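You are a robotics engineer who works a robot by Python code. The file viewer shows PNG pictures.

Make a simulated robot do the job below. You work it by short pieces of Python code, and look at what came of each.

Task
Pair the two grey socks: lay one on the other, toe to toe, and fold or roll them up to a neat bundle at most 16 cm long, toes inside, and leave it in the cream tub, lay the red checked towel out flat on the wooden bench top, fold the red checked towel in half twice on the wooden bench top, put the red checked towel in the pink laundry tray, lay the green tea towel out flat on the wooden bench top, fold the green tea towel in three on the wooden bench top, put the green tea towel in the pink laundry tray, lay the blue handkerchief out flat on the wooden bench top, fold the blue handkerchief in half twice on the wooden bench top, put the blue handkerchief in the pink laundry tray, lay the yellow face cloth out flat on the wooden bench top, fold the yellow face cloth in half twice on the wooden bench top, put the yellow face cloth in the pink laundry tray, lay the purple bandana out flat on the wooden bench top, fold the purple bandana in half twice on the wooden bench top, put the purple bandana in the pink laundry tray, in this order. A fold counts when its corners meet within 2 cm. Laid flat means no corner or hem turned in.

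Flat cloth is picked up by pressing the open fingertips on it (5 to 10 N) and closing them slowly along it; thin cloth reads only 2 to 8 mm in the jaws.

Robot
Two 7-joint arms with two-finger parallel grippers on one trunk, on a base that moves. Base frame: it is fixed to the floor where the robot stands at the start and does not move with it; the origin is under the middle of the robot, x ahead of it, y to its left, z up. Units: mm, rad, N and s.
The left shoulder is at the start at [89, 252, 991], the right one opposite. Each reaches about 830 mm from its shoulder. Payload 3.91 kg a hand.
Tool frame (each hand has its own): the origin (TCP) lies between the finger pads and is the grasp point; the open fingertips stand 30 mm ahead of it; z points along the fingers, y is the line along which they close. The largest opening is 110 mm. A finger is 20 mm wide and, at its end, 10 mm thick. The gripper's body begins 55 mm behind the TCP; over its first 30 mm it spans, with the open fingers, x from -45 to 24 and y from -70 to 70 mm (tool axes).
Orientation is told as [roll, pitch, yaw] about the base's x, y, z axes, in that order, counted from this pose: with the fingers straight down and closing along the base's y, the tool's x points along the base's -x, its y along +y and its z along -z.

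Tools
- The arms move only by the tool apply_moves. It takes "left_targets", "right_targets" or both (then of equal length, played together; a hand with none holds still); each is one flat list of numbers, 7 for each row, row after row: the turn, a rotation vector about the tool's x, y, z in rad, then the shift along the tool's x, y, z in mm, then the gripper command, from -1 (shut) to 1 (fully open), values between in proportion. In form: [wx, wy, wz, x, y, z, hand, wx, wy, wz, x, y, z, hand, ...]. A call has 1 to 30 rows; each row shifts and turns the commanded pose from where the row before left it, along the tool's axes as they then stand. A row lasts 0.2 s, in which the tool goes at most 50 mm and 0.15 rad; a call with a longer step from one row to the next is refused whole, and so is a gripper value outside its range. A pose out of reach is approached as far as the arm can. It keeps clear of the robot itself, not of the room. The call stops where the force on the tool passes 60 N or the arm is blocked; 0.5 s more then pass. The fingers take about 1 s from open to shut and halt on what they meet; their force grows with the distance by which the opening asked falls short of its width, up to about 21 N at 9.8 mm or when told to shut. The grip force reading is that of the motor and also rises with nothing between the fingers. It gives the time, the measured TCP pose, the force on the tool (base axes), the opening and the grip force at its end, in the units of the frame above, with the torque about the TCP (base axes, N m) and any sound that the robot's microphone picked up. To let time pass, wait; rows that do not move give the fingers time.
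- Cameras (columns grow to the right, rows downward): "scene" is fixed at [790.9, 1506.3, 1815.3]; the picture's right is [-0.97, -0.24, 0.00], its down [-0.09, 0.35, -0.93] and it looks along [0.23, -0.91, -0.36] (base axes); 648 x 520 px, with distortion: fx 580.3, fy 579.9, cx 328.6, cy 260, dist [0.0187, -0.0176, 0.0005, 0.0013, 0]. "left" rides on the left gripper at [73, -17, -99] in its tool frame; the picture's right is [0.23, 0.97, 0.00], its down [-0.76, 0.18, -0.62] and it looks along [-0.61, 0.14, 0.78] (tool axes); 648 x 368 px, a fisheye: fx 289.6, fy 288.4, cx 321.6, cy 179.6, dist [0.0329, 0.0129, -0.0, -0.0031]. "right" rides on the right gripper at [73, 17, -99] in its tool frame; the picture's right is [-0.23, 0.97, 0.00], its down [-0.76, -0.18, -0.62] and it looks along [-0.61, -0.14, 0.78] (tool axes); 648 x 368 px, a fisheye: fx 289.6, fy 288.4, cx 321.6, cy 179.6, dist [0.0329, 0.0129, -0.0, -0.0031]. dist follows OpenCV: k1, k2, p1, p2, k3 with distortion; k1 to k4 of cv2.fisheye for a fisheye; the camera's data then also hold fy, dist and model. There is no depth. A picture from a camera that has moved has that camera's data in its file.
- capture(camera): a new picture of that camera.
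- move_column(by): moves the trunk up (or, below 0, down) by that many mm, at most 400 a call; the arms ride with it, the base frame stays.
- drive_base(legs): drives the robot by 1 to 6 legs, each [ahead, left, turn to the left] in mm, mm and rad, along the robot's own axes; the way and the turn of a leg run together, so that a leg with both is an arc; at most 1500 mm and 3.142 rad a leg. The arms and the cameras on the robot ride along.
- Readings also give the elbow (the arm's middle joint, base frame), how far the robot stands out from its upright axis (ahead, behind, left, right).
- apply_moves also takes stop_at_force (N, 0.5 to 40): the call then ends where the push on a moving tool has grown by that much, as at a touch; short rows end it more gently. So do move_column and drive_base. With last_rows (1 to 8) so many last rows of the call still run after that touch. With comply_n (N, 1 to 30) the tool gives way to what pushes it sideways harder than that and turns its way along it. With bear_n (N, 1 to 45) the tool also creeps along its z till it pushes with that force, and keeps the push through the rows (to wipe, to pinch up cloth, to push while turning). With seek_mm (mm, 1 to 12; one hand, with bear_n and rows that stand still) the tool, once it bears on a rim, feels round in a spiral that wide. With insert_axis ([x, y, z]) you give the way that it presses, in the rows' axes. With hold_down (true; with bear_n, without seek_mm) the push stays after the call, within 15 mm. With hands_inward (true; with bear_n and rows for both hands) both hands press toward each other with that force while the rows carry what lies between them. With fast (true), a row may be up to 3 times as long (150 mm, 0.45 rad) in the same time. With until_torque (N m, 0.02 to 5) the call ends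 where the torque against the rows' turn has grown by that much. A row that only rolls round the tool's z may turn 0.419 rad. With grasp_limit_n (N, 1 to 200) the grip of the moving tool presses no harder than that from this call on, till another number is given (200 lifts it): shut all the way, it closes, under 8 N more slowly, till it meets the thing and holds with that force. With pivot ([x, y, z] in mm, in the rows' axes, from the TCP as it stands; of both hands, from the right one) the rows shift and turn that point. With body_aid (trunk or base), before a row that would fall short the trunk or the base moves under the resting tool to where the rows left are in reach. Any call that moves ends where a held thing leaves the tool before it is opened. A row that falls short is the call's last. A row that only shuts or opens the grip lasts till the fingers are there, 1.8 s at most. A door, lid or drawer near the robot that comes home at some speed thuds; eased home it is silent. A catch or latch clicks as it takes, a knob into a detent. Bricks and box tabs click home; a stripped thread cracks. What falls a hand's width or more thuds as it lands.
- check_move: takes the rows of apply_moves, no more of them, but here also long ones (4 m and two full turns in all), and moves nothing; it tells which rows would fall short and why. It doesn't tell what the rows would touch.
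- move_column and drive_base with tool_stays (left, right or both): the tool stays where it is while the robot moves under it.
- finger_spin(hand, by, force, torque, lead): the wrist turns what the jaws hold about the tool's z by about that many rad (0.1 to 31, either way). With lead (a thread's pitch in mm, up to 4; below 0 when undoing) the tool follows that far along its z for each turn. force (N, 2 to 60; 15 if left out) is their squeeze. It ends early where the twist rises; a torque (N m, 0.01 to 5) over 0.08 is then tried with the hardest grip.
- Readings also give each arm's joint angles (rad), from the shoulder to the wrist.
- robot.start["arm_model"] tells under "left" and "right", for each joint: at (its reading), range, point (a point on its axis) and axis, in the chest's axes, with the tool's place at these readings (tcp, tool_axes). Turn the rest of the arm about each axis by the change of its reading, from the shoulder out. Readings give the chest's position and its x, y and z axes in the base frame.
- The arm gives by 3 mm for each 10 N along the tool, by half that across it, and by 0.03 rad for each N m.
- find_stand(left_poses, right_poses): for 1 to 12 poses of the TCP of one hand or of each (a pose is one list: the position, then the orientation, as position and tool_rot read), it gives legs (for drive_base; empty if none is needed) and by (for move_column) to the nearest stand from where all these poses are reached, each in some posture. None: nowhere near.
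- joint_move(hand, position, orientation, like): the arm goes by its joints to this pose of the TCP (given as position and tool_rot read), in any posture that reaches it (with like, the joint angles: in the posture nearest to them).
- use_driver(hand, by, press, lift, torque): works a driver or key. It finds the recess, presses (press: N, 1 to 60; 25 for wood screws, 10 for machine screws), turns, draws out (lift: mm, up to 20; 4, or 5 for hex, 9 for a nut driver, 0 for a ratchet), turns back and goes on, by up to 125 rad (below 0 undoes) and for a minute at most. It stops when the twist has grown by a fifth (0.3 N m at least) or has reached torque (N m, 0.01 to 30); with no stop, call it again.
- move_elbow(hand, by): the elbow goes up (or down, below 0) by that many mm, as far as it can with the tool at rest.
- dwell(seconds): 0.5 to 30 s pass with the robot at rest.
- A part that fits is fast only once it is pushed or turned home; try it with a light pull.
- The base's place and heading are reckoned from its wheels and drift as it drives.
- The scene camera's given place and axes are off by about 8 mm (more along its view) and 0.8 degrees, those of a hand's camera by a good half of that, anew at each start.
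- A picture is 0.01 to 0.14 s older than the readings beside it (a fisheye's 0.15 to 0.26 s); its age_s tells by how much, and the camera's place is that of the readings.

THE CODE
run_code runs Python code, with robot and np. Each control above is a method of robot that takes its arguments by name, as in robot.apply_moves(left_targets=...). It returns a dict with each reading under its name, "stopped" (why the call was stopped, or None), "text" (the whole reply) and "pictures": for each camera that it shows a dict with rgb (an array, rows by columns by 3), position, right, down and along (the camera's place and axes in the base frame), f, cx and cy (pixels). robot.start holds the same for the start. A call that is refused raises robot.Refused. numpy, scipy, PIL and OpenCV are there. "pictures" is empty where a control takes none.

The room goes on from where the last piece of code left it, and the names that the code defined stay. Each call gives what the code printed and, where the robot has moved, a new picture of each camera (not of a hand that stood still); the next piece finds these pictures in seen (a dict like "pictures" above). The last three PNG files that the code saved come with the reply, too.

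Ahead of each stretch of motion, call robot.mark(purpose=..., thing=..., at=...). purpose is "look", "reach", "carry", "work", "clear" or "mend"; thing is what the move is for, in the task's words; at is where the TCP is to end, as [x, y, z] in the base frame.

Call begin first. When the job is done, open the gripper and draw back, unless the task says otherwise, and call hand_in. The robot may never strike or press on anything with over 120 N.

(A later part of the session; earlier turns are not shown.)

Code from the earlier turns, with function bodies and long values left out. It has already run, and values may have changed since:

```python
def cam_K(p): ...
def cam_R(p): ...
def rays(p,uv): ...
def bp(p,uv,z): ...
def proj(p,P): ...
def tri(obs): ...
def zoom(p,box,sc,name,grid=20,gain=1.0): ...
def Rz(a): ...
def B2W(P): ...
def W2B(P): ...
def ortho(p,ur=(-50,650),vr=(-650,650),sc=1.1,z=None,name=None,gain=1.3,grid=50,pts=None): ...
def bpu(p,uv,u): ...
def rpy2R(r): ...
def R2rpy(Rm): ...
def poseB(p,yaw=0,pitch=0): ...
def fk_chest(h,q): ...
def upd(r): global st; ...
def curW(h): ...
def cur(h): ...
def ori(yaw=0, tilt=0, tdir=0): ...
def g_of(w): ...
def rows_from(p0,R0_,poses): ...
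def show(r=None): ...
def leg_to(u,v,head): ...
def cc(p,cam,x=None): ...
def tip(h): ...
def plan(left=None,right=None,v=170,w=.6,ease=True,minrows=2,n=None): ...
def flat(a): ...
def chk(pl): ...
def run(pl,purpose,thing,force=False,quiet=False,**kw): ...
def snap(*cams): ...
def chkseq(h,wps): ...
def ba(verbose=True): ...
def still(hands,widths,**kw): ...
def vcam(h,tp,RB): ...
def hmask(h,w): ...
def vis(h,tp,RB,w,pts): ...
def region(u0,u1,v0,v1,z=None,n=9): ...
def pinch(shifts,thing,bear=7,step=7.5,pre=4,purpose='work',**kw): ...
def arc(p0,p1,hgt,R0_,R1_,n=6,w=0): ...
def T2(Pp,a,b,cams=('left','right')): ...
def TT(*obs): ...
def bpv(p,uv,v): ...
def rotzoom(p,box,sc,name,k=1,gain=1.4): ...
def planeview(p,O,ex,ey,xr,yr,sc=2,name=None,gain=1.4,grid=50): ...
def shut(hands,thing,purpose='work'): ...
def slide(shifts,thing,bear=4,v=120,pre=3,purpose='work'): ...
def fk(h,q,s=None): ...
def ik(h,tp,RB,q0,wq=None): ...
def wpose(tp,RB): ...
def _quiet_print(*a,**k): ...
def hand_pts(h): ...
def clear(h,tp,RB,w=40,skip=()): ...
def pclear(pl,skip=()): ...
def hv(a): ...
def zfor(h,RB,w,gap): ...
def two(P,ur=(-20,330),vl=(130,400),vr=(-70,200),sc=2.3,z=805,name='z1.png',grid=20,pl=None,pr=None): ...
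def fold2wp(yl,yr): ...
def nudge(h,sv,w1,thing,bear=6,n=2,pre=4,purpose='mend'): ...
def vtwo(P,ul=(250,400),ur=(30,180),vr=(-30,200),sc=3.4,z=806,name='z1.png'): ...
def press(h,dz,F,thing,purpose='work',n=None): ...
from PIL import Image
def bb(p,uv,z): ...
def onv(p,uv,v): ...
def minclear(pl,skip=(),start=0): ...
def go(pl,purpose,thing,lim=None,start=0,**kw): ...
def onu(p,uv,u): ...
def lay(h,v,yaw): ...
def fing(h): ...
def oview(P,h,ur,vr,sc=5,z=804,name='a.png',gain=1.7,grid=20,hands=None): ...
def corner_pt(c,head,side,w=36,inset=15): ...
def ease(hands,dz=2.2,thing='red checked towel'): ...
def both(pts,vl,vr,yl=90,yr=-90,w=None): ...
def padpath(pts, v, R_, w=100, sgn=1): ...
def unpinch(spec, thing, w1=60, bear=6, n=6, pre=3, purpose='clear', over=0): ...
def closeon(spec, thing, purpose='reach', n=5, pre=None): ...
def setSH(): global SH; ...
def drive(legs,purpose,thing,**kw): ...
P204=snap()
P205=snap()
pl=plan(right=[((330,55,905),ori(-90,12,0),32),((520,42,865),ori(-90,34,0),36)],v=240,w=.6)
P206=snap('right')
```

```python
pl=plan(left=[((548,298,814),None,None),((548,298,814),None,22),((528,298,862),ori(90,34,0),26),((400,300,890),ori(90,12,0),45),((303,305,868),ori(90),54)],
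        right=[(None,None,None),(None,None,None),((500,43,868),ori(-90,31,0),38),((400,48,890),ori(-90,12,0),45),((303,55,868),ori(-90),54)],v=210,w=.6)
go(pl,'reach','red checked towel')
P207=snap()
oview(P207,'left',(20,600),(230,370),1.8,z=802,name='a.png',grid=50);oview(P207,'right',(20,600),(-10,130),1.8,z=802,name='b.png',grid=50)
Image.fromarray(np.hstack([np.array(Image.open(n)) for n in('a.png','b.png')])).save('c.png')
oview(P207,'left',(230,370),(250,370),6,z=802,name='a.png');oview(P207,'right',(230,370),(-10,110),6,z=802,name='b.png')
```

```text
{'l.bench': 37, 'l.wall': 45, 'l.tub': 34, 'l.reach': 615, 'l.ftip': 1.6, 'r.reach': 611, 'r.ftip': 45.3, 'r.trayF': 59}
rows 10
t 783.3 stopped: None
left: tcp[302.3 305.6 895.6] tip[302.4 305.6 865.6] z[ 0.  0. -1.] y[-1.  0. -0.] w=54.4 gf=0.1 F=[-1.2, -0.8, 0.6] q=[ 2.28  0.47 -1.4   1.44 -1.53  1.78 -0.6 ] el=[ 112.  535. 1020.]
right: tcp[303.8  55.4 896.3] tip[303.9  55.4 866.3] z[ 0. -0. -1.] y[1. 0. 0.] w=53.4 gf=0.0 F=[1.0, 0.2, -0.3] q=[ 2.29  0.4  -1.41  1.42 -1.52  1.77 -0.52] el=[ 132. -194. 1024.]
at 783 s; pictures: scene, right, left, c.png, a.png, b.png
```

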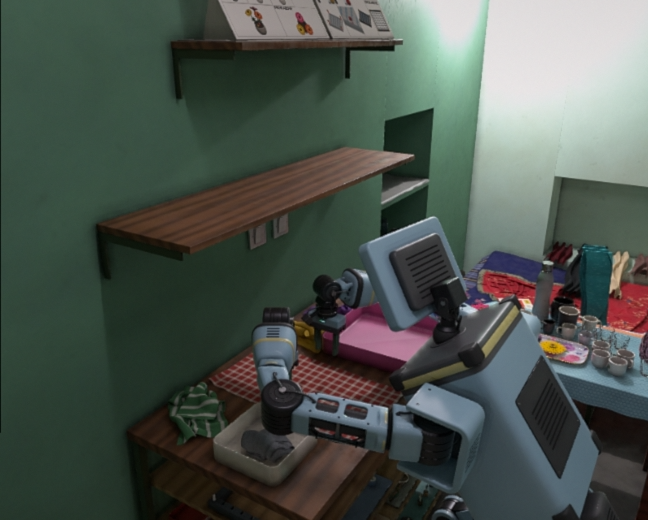

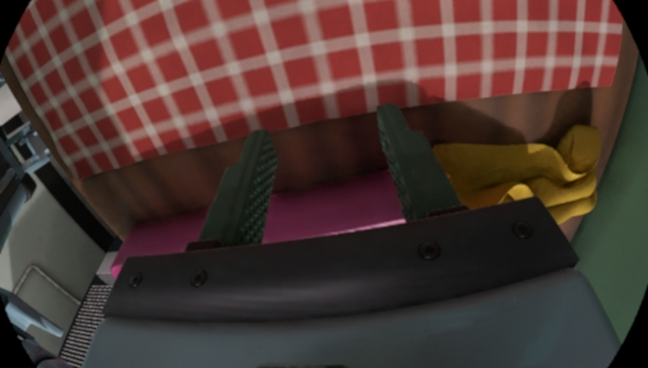

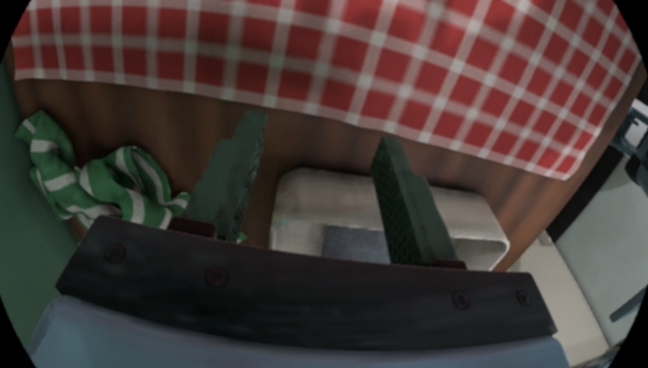

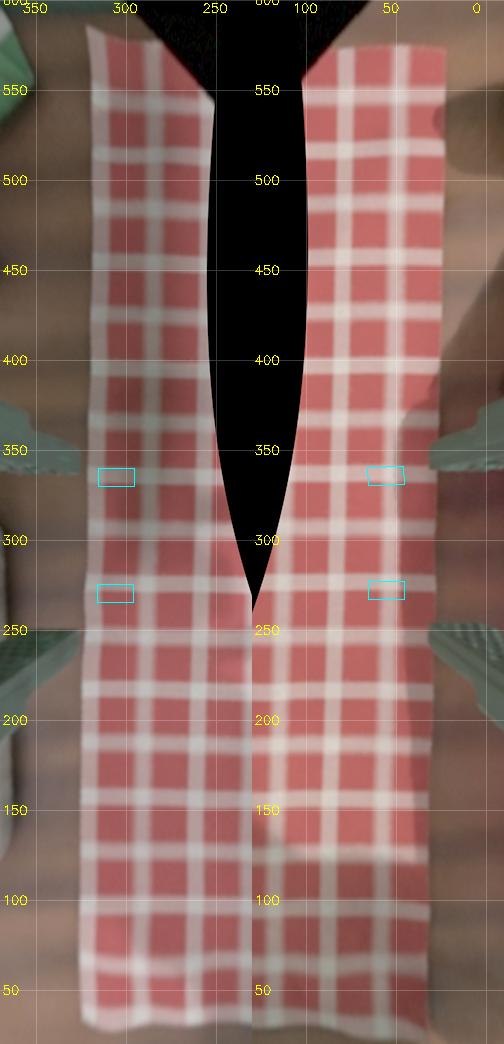

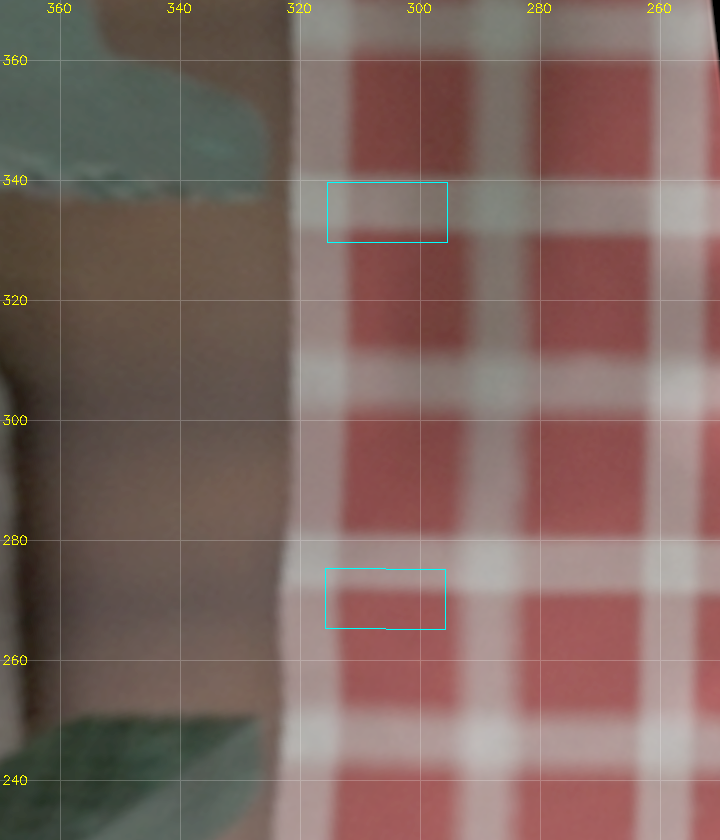

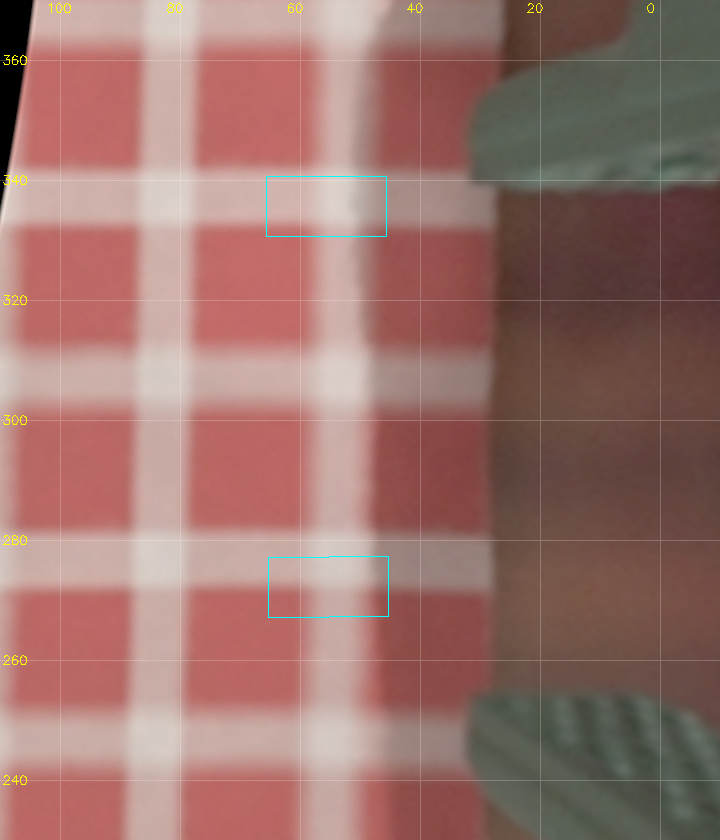

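```python
pl=plan(left=[((301.5,304,820),ori(90),56),((301.5,304,803.5),ori(90),56)],right=[((302,45,820),ori(-90),56),((302,45,803.5),ori(-90),56)],v=100,w=.5)
go(pl,'reach','red checked towel',quiet=True)
pinch({'left':(0,0,0),'right':(0,0,0)},'red checked towel',purpose='work',bear=8,step=8)
P208=snap('left','right')
zoom(P208['left'],(200,0,460,200),4,'a.png',gain=1.6);zoom(P208['right'],(190,0,450,200),4,'b.png',gain=1.6)
```

```text
{'l.reach': 512, 'l.ftip': 2.5, 'l.tub': 19, 'r.reach': 527, 'r.ftip': 2.5, 'r.trayL': 54, 'r.trayF': 56}
t 789.7 stopped: None
left: tcp[301.2 303.7 831.1] tip[301.2 303.7 801.1] z[-0. -0. -1.] y[-1. -0.  0.] w=2.7 gf=21.2 F=[0.0, -0.2, 9.0] q=[ 2.18  0.48 -1.44  1.48 -1.6   1.69 -0.58] el=[109. 540. 987.]
right: tcp[301.  46. 831.] tip[301.1  46.  801. ] z[ 0.  0. -1.] y[1. 0. 0.] w=2.8 gf=13.5 F=[0.9, 0.7, 8.6] q=[ 2.18  0.44 -1.45  1.49 -1.6   1.68 -0.51] el=[ 124. -211.  988.]
at 790 s; pictures: scene, right, left, a.png, b.png
```

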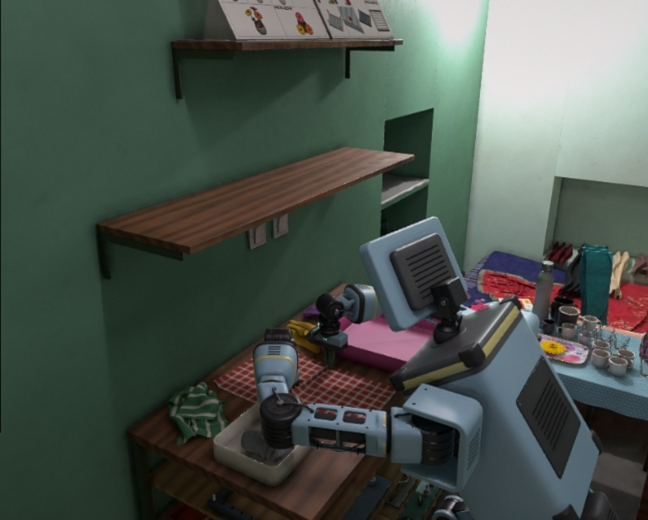

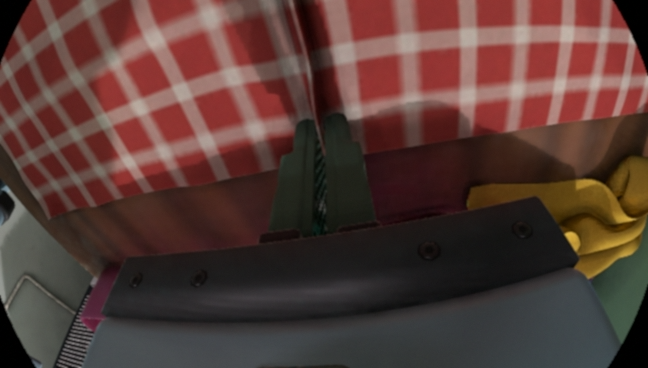

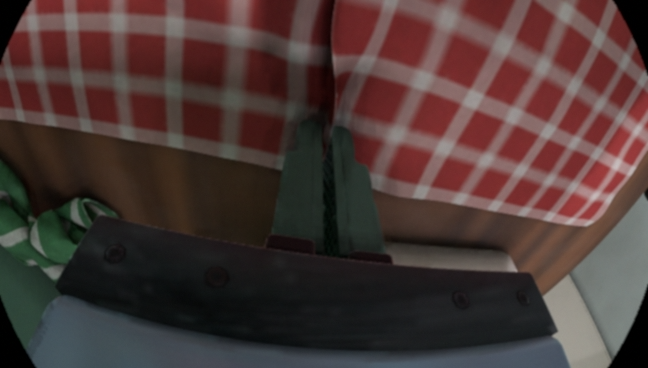

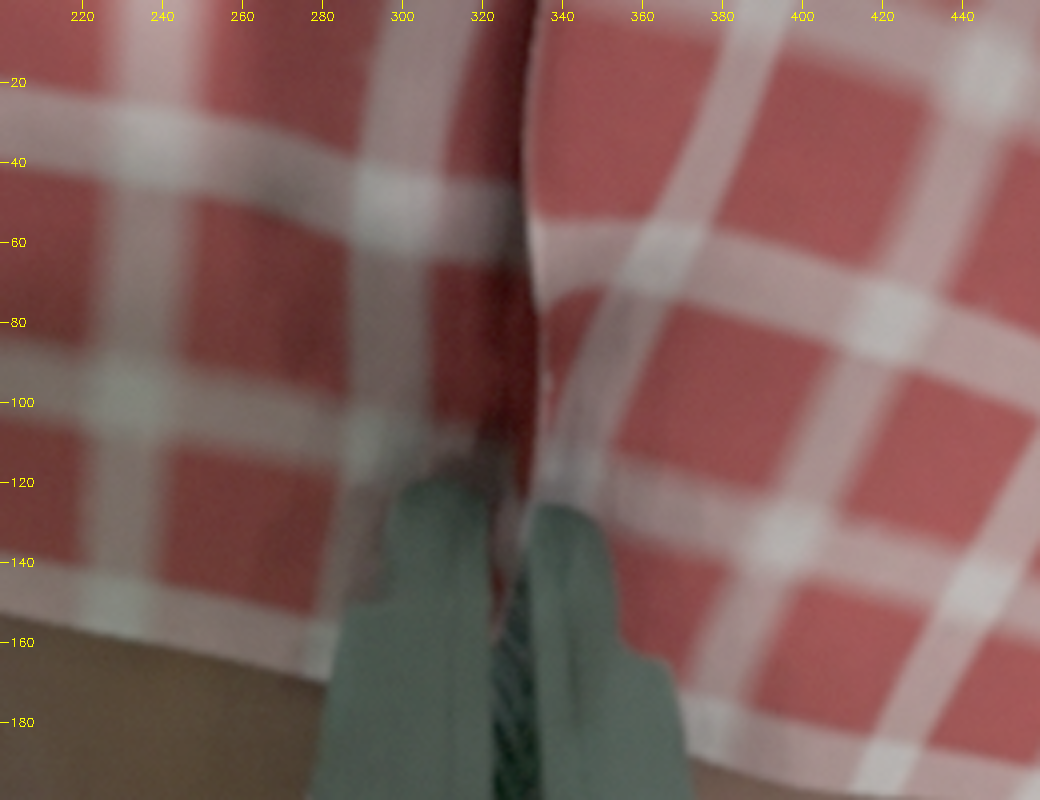

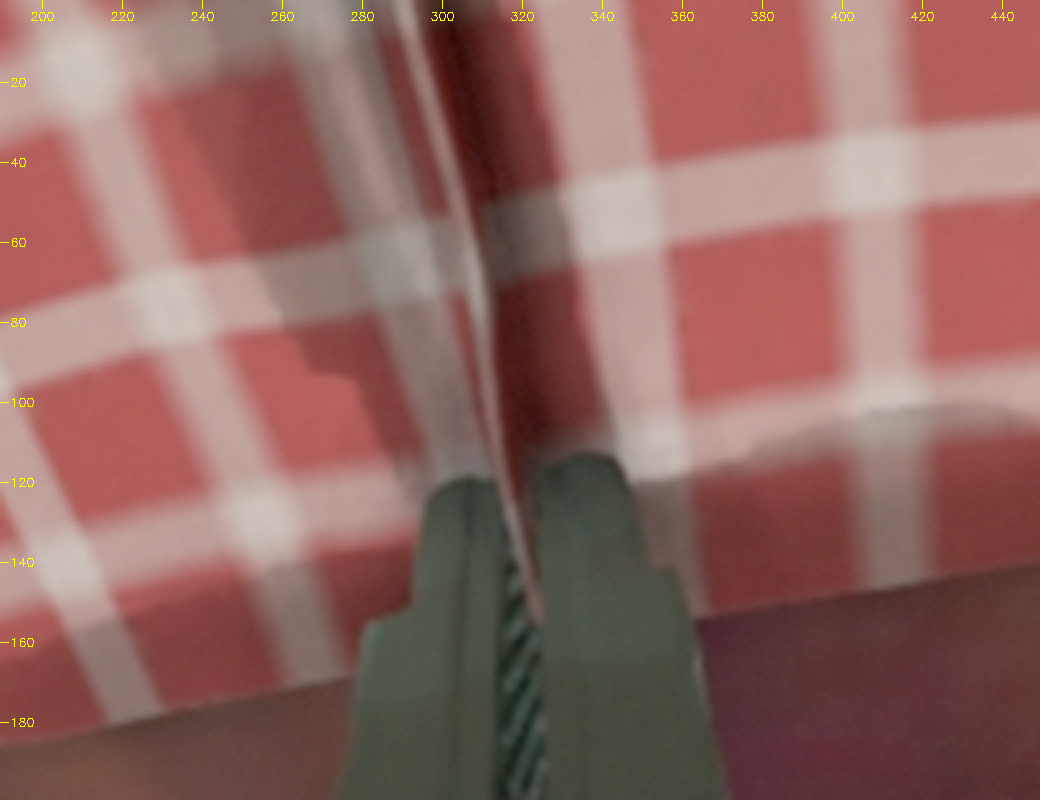

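```python
pl=plan(**both([(302,830,0),(315,950,6),(348,1070,16)],304,45),v=170,w=.5)
go(pl,'work','red checked towel',lim=dict(ftip=-1),quiet=True)
P209=snap('scene')
pl=plan(**both([(345,1050,16),(322,1035,15),(262,982,12),(198,920,10),(148,860,10),(112,811,12)],304,45),v=150,w=.5)
go(pl,'work','red checked towel')
P210=snap()
oview(P210,'left',(60,400),(220,360),3,z=803,name='a.png',grid=20);oview(P210,'right',(60,400),(-10,130),3,z=803,name='b.png')
zoom(P209['scene'],(220,260,400,430),5.5,'c.png',gain=1.5)
```

```text
{'l.reach': 570, 'l.shelf': 36, 'l.ftip': 9.1, 'l.tub': 26, 'r.reach': 580, 'r.shelf': 36, 'r.ftip': 9.0, 'r.trayL': 58}
{'l.reach': 566, 'l.shelf': 48, 'l.ftip': 7.9, 'l.tub': 32, 'r.trayN': 51, 'r.reach': 574, 'r.shelf': 47, 'r.ftip': 7.9, 'r.trayL': 50}
rows 14
t 795.9 stopped: None
left: tcp[103.9 301.9 841.5] tip[110.2 302.  812.2] z[ 0.21  0.   -0.98] y[-0.98 -0.01 -0.21] w=2.5 gf=20.9 F=[-0.4, -0.2, 0.5] q=[ 2.35  0.73 -1.57  2.42 -1.64  1.58  0.11] el=[  66.  609. 1029.]
right: tcp[103.9  47.  839.3] tip[109.9  47.2 809.9] z[ 0.2   0.01 -0.98] y[ 0.98 -0.01  0.2 ] w=2.8 gf=13.1 F=[0.3, -0.5, -1.0] q=[ 2.28  0.62 -1.51  2.38 -1.65  1.63  0.21] el=[ 104. -258. 1016.]
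at 796 s; pictures: scene, right, left, a.png, b.png, c.png
```

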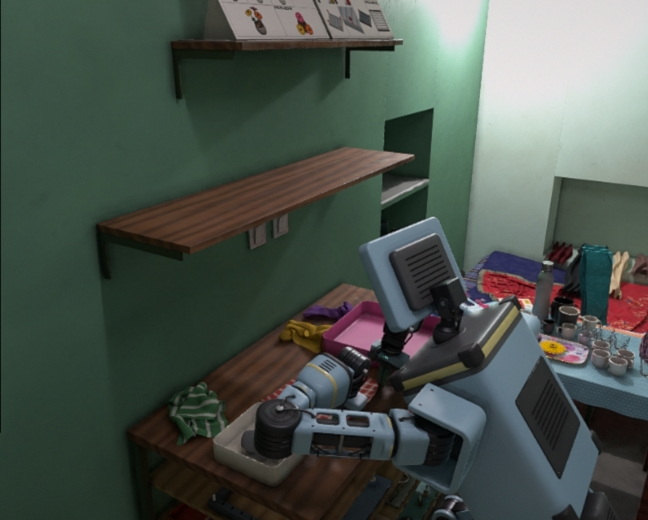

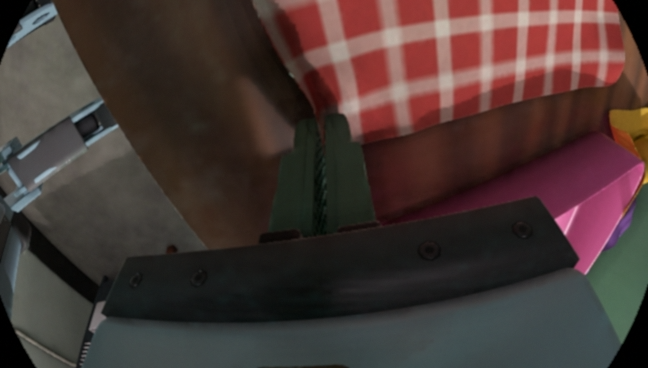

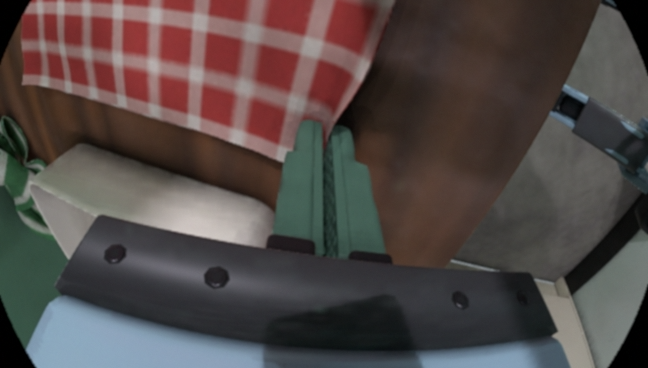

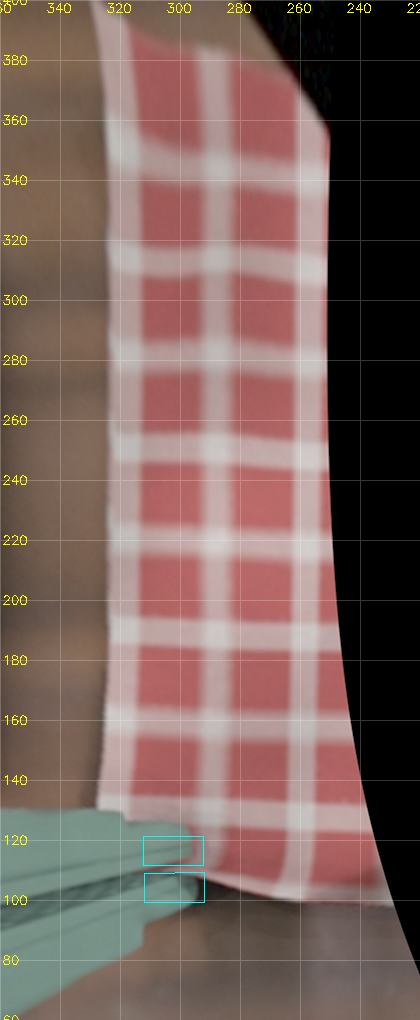

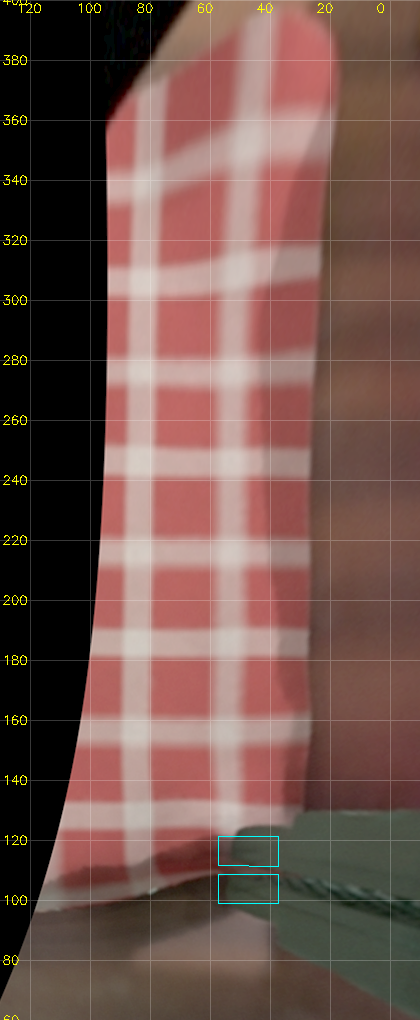

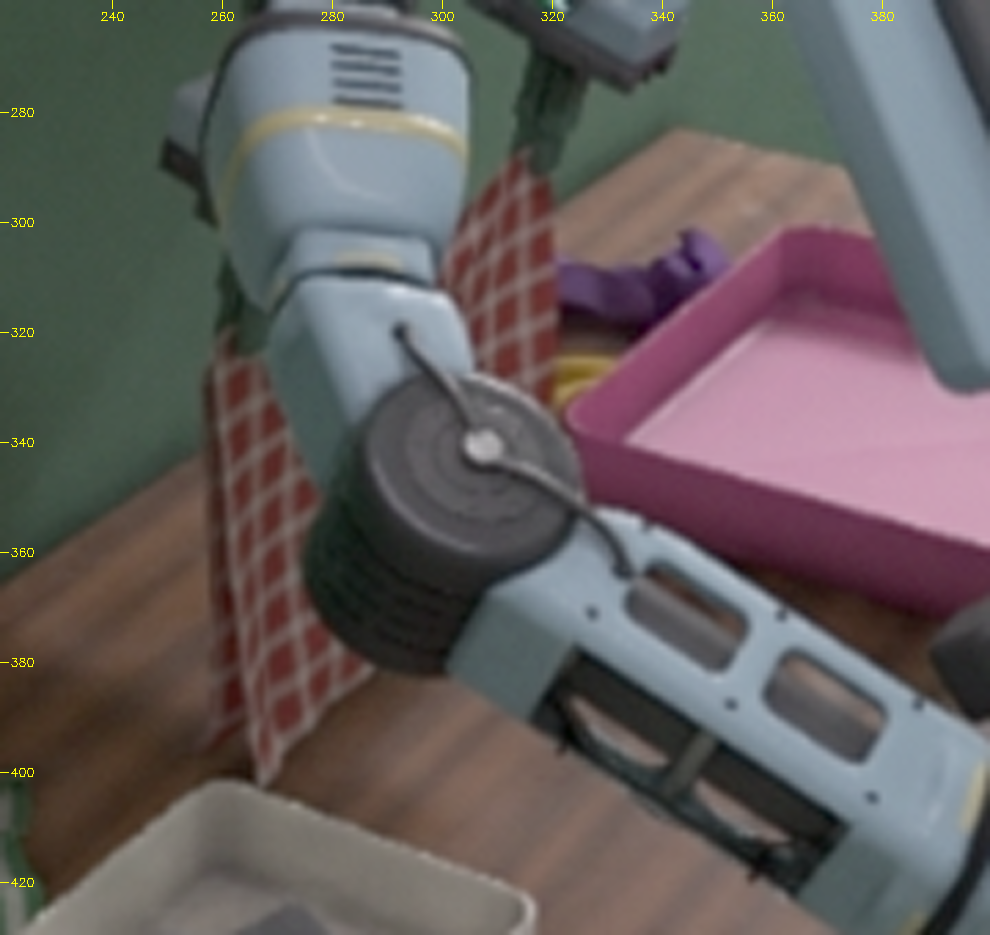

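```python
pl=plan(left=[((106,302,809),None,16),((102,302,812),None,26),((112,302,860),ori(90,6,0),30),((335,290,880),ori(90,-10,0),40)],right=[((106,47,808),None,16),((102,47,812),None,26),((112,47,860),ori(-90,6,0),30),((335,62,880),ori(-90,-10,0),40)],v=200,w=.6)
go(pl,'clear','red checked towel')
P211=snap()
oview(P211,'left',(60,420),(200,360),2.8,z=803,name='a.png',grid=20);oview(P211,'right',(60,420),(-10,150),2.8,z=803,name='b.png')
zoom(P211['right'],(240,0,460,180),4.5,'c.png',gain=1.5)
```

```text
{'l.reach': 587, 'l.ftip': 4.2, 'l.tub': 32, 'r.trayN': 52, 'r.reach': 598, 'r.ftip': 3.3, 'r.trayL': 51}
rows 12
t 798.8 stopped: None
left: tcp[339.6 288.5 909.7] tip[334.2 288.4 880.2] z[-0.18 -0.   -0.98] y[-0.98  0.01  0.18] w=38.8 gf=0.1 F=[0.3, -0.6, 0.4] q=[ 2.36  0.25 -1.53  0.98 -1.36  1.86 -0.83] el=[ 127.  466. 1047.]
right: tcp[342.5  63.5 909.5] tip[337.5  63.3 879.9] z[-0.17 -0.01 -0.99] y[ 0.99  0.   -0.17] w=38.9 gf=0.0 F=[0.2, 0.7, -0.2] q=[ 2.37  0.2  -1.54  0.96 -1.35  1.84 -0.76] el=[ 140. -129. 1050.]
at 799 s; pictures: scene, right, left, a.png, b.png, c.png
```

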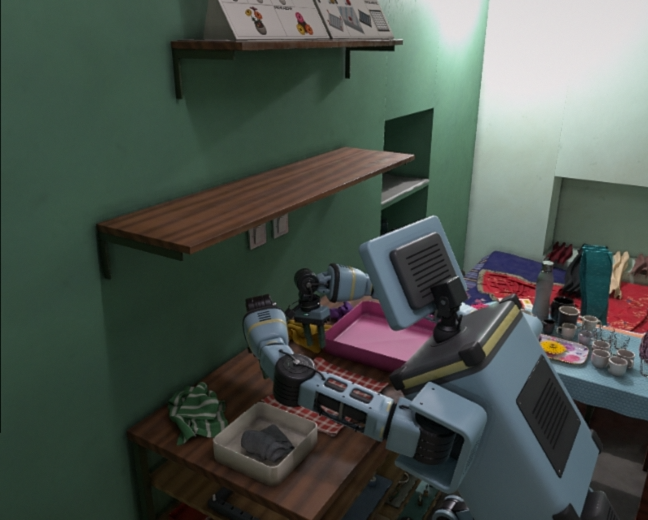

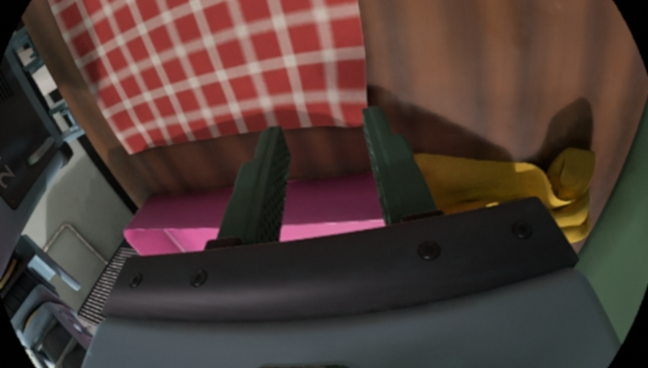

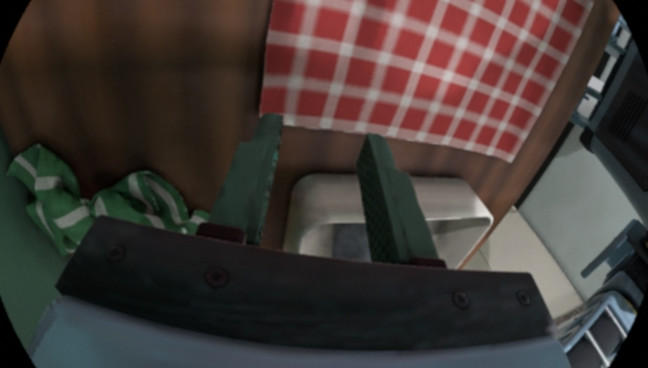

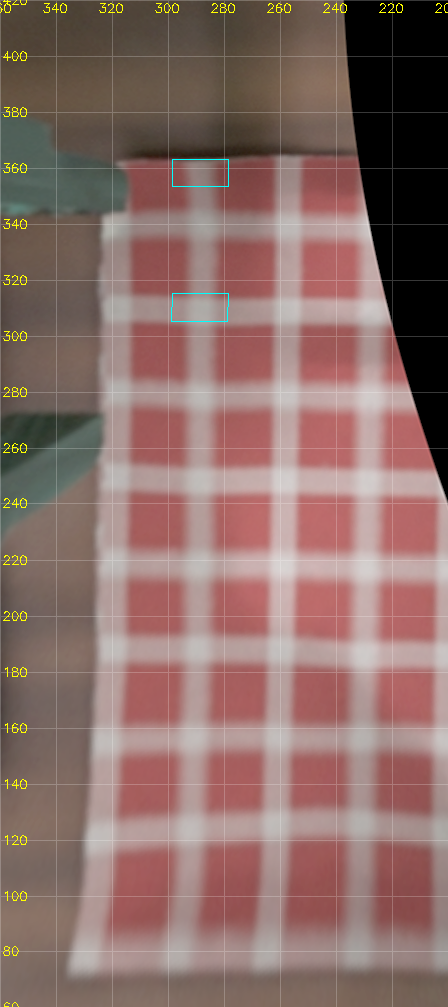

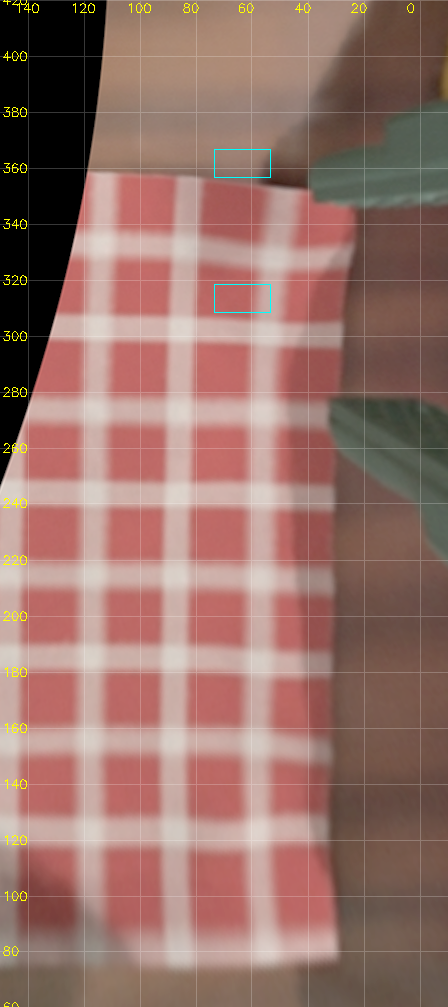

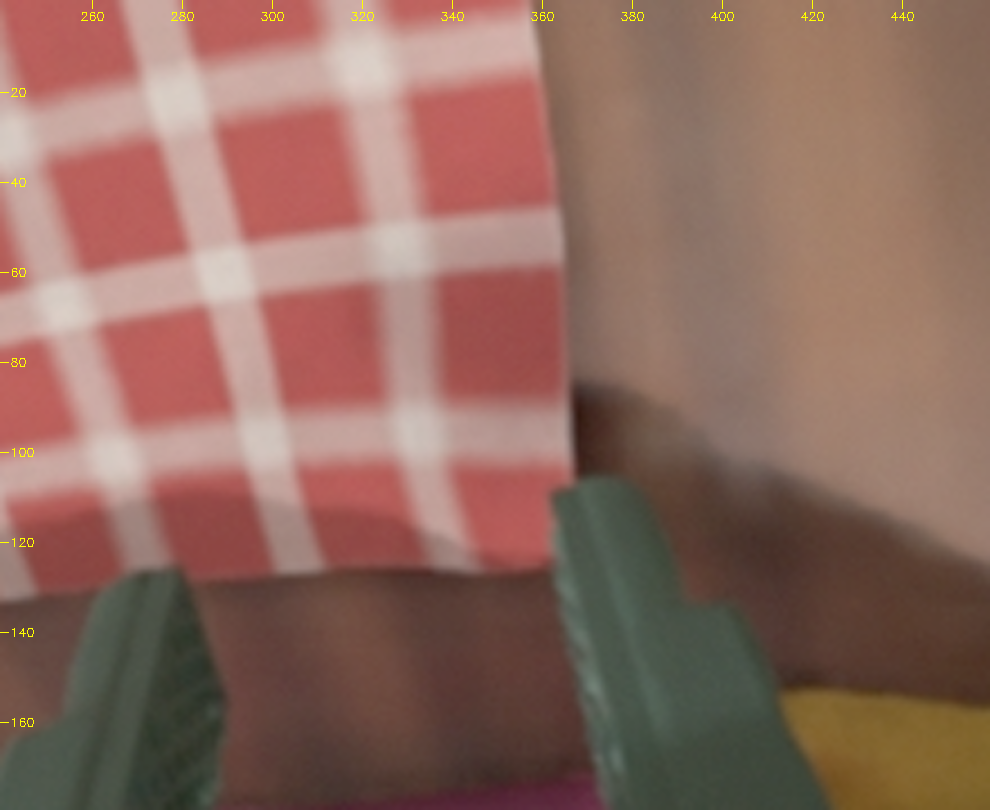

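```python
pl=plan(right=[((372,-25,893),ori(-90,62,90),None)],v=160,w=.65)
go(pl,'look','red checked towel')
P212=snap('right','scene')
zoom(P212['right'],(180,20,420,200),4.2,'c.png',gain=1.6)
zoom(P212['scene'],(240,360,340,440),9,'b.png',gain=1.5)
```

```text
{'r.reach': 597, 'r.trayL': 29, 'r.trayF': 30}
rows 10
t 801.1 stopped: None
left: tcp[339.7 288.3 909.7] tip[334.4 288.3 880.2] z[-0.18  0.   -0.98] y[-0.98  0.    0.18] w=38.8 gf=0.2 F=[0.4, -0.7, -0.7] q=[ 2.37  0.26 -1.53  0.99 -1.36  1.86 -0.82] el=[ 126.  470. 1046.]
right: tcp[371.7 -52.5 909.8] tip[371.8 -26.  895.8] z[ 0.    0.88 -0.47] y[ 1. -0.  0.] w=38.9 gf=0.1 F=[0.8, 0.1, 0.8] q=[ 1.94  0.72 -1.04  1.12 -0.89  1.4  -1.21] el=[  78. -290.  940.]
at 801 s; pictures: scene, right, c.png, b.png
```

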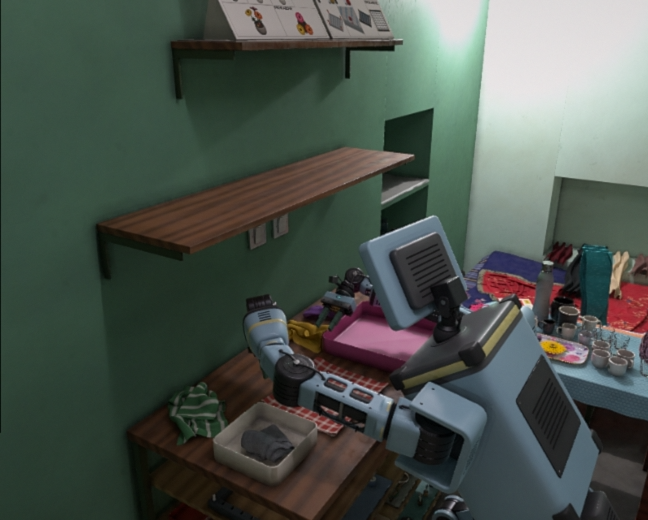

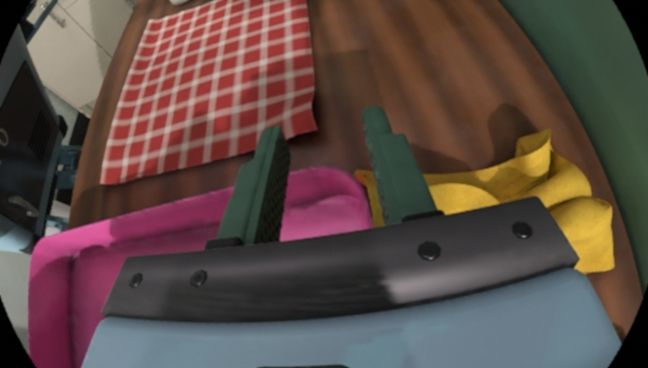

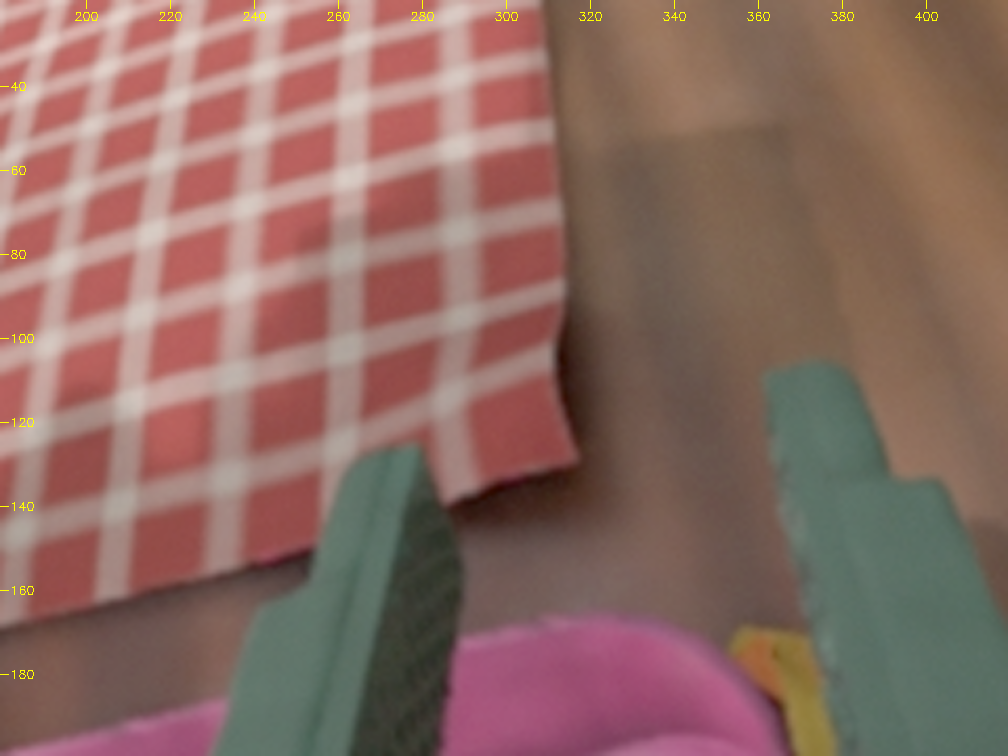

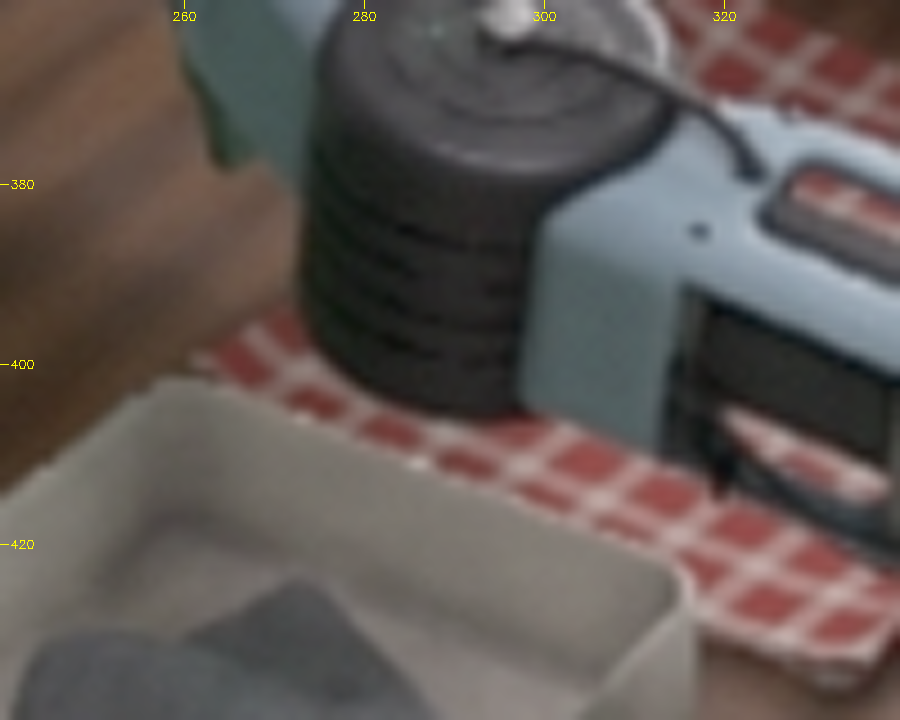

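```python
zoom(P211['right'],(70,90,190,170),8,'a.png',gain=1.5);zoom(P212['right'],(80,120,200,200),8,'b.png',gain=1.5);zoom(P211['left'],(450,90,570,180),8,'c.png',gain=1.5)
print(TT((P211['right'],'right',(131,154)),(P212['right'],'right',(102,184))))
```

```text
(array([ 90.,  32., 810.]), [1.3, 1.3])
at 801 s; pictures: a.png, b.png, c.png
```

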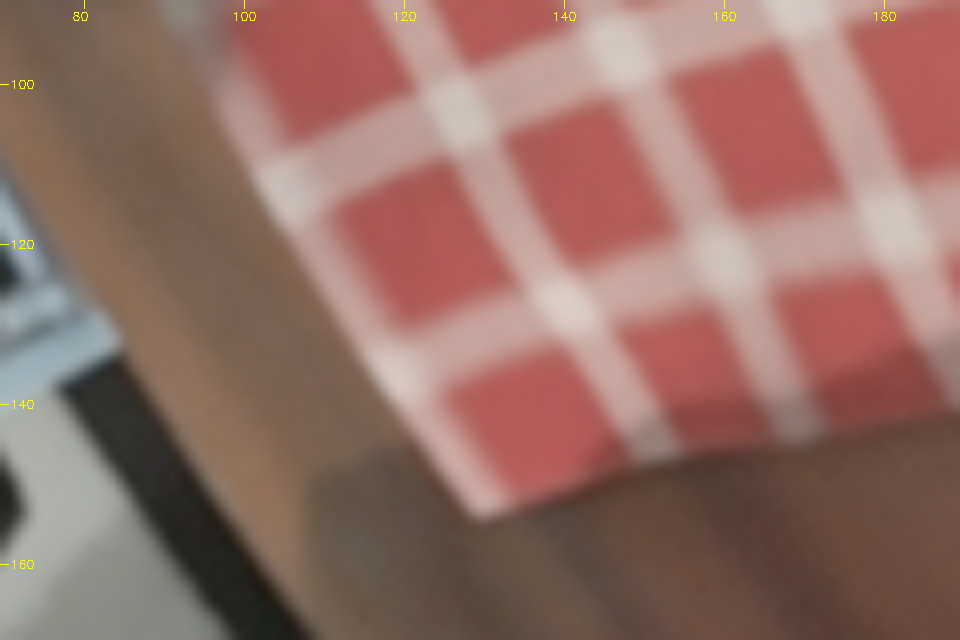

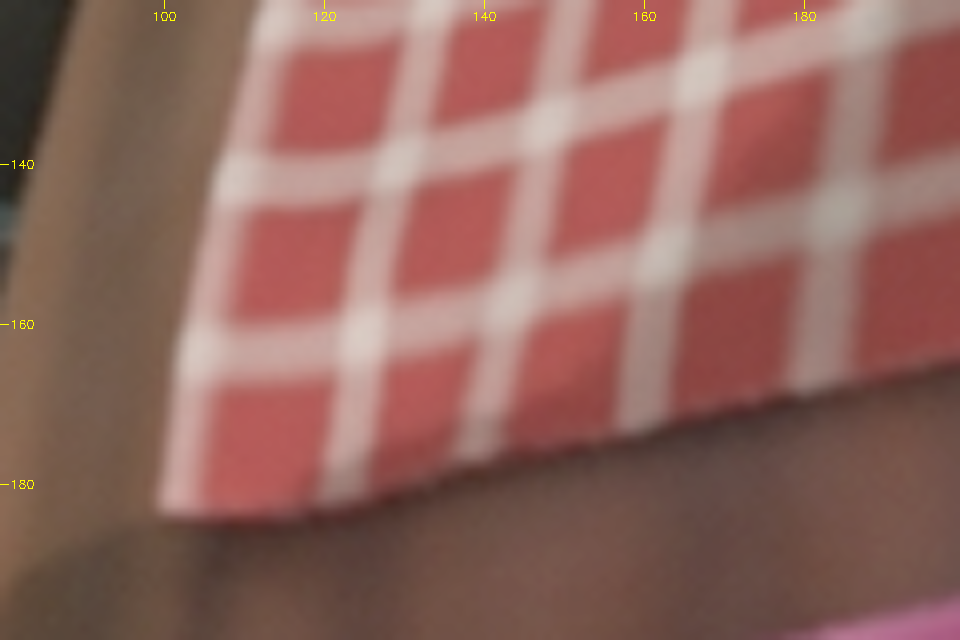

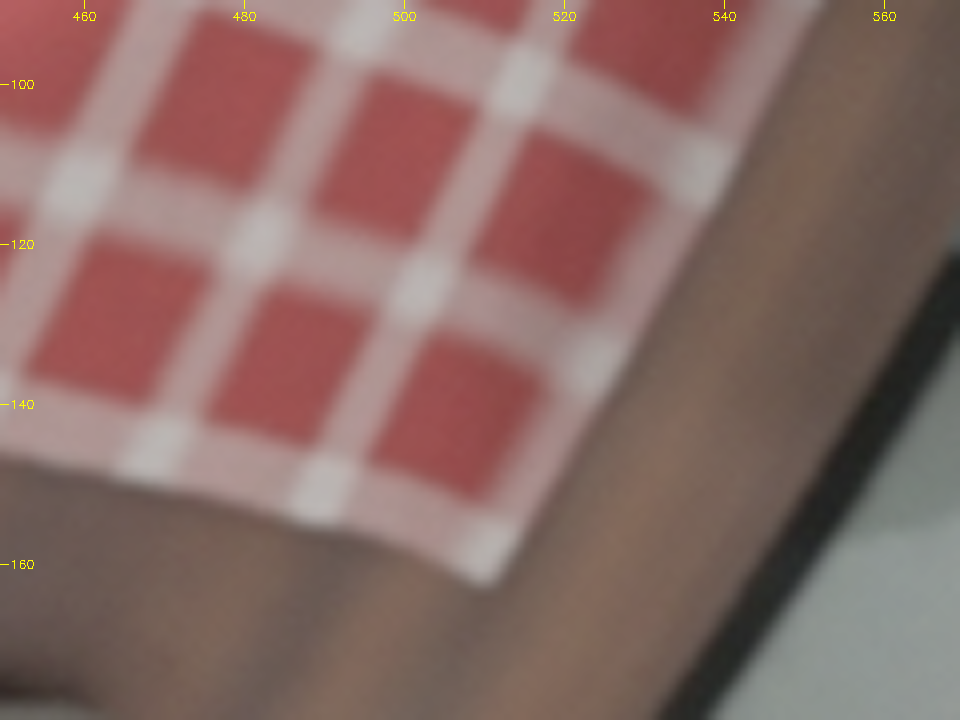

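```python
pl=plan(left=[((240,288,870),ori(90,-5,0),15),((165,288,835),ori(90),0),((163,288,806),ori(90),0)],right=[((280,40,900),ori(-90,28,90),15),((168,65,840),ori(-90),0),((163,65,806),ori(-90),0)],v=180,w=.65)
go(pl,'mend','red checked towel',quiet=True)
slide({'left':(-114,0,0),'right':(-114,0,0)},'red checked towel',bear=3,v=110,purpose='mend')
P213=snap('left','right')
oview(P213,'left',(-50,200),(220,360),4,z=803,name='a.png',grid=20);oview(P213,'right',(-50,200),(-10,130),4,z=803,name='b.png')
```

```text
{'l.reach': 581, 'l.ftip': 5.0, 'l.tub': 27, 'r.reach': 572, 'r.ftip': 5.0, 'r.trayL': 35, 'r.trayF': 35}
t 806.1 stopped: None
left: tcp[ 48.4 290.3 832.7] tip[ 48.5 290.3 802.7] z[ 0. -0. -1.] y[-1.  0. -0.] w=0.0 gf=16.7 F=[0.0, -0.6, 2.6] q=[ 2.26  0.68 -1.52  2.45 -1.47  1.59  0.18] el=[  76.  597. 1011.]
right: tcp[ 46.4  63.4 832.1] tip[ 46.5  63.4 802.1] z[ 0. -0. -1.] y[ 1. -0.  0.] w=0.2 gf=16.2 F=[1.2, -1.3, 3.1] q=[ 2.28  0.54 -1.53  2.41 -1.47  1.58  0.32] el=[ 112. -237. 1019.]
at 806 s; pictures: scene, right, left, a.png, b.png
```

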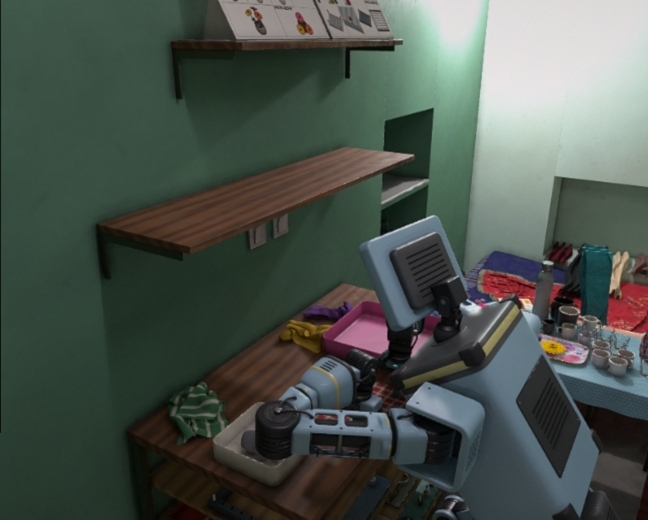

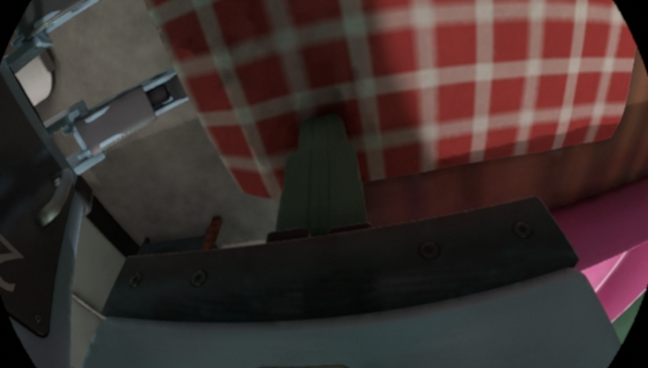

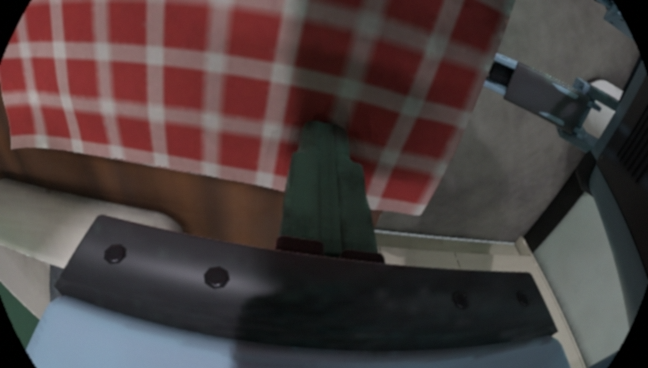

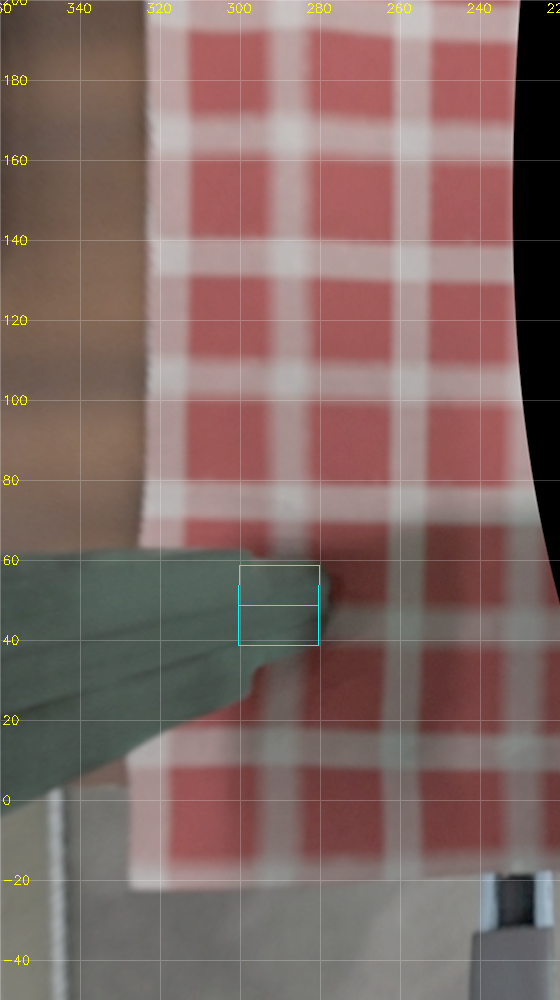

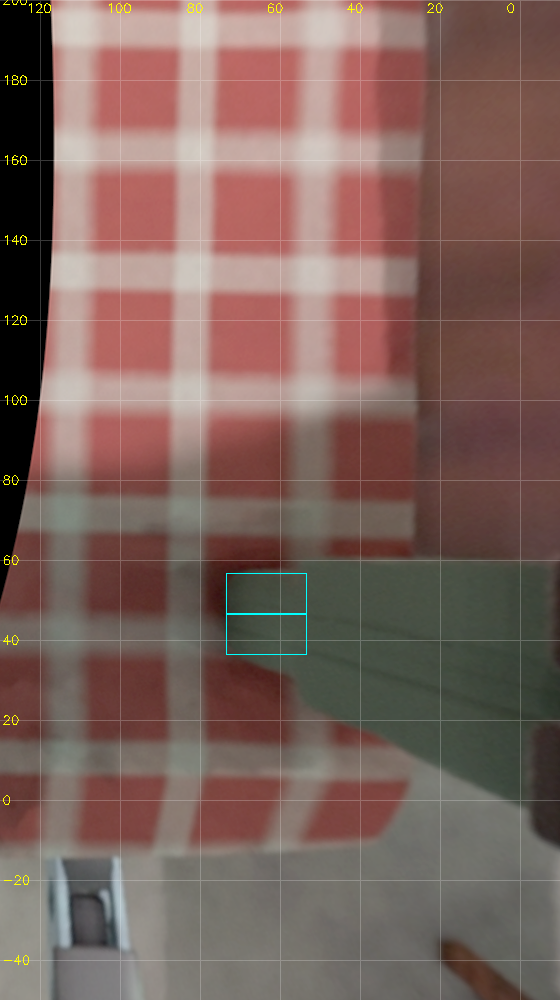

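```python
show()
```

```text
t 806.1 stopped: None
left: tcp[ 48.4 290.3 832.7] tip[ 48.5 290.3 802.7] z[ 0. -0. -1.] y[-1.  0. -0.] w=0.0 gf=16.7 F=[0.0, -0.6, 2.6] q=[ 2.26  0.68 -1.52  2.45 -1.47  1.59  0.18] el=[  76.  597. 1011.]
right: tcp[ 46.4  63.4 832.1] tip[ 46.5  63.4 802.1] z[ 0. -0. -1.] y[ 1. -0.  0.] w=0.2 gf=16.2 F=[1.2, -1.3, 3.1] q=[ 2.28  0.54 -1.53  2.41 -1.47  1.58  0.32] el=[ 112. -237. 1019.]
at 806 s; pictures: none, as the robot has not moved
```

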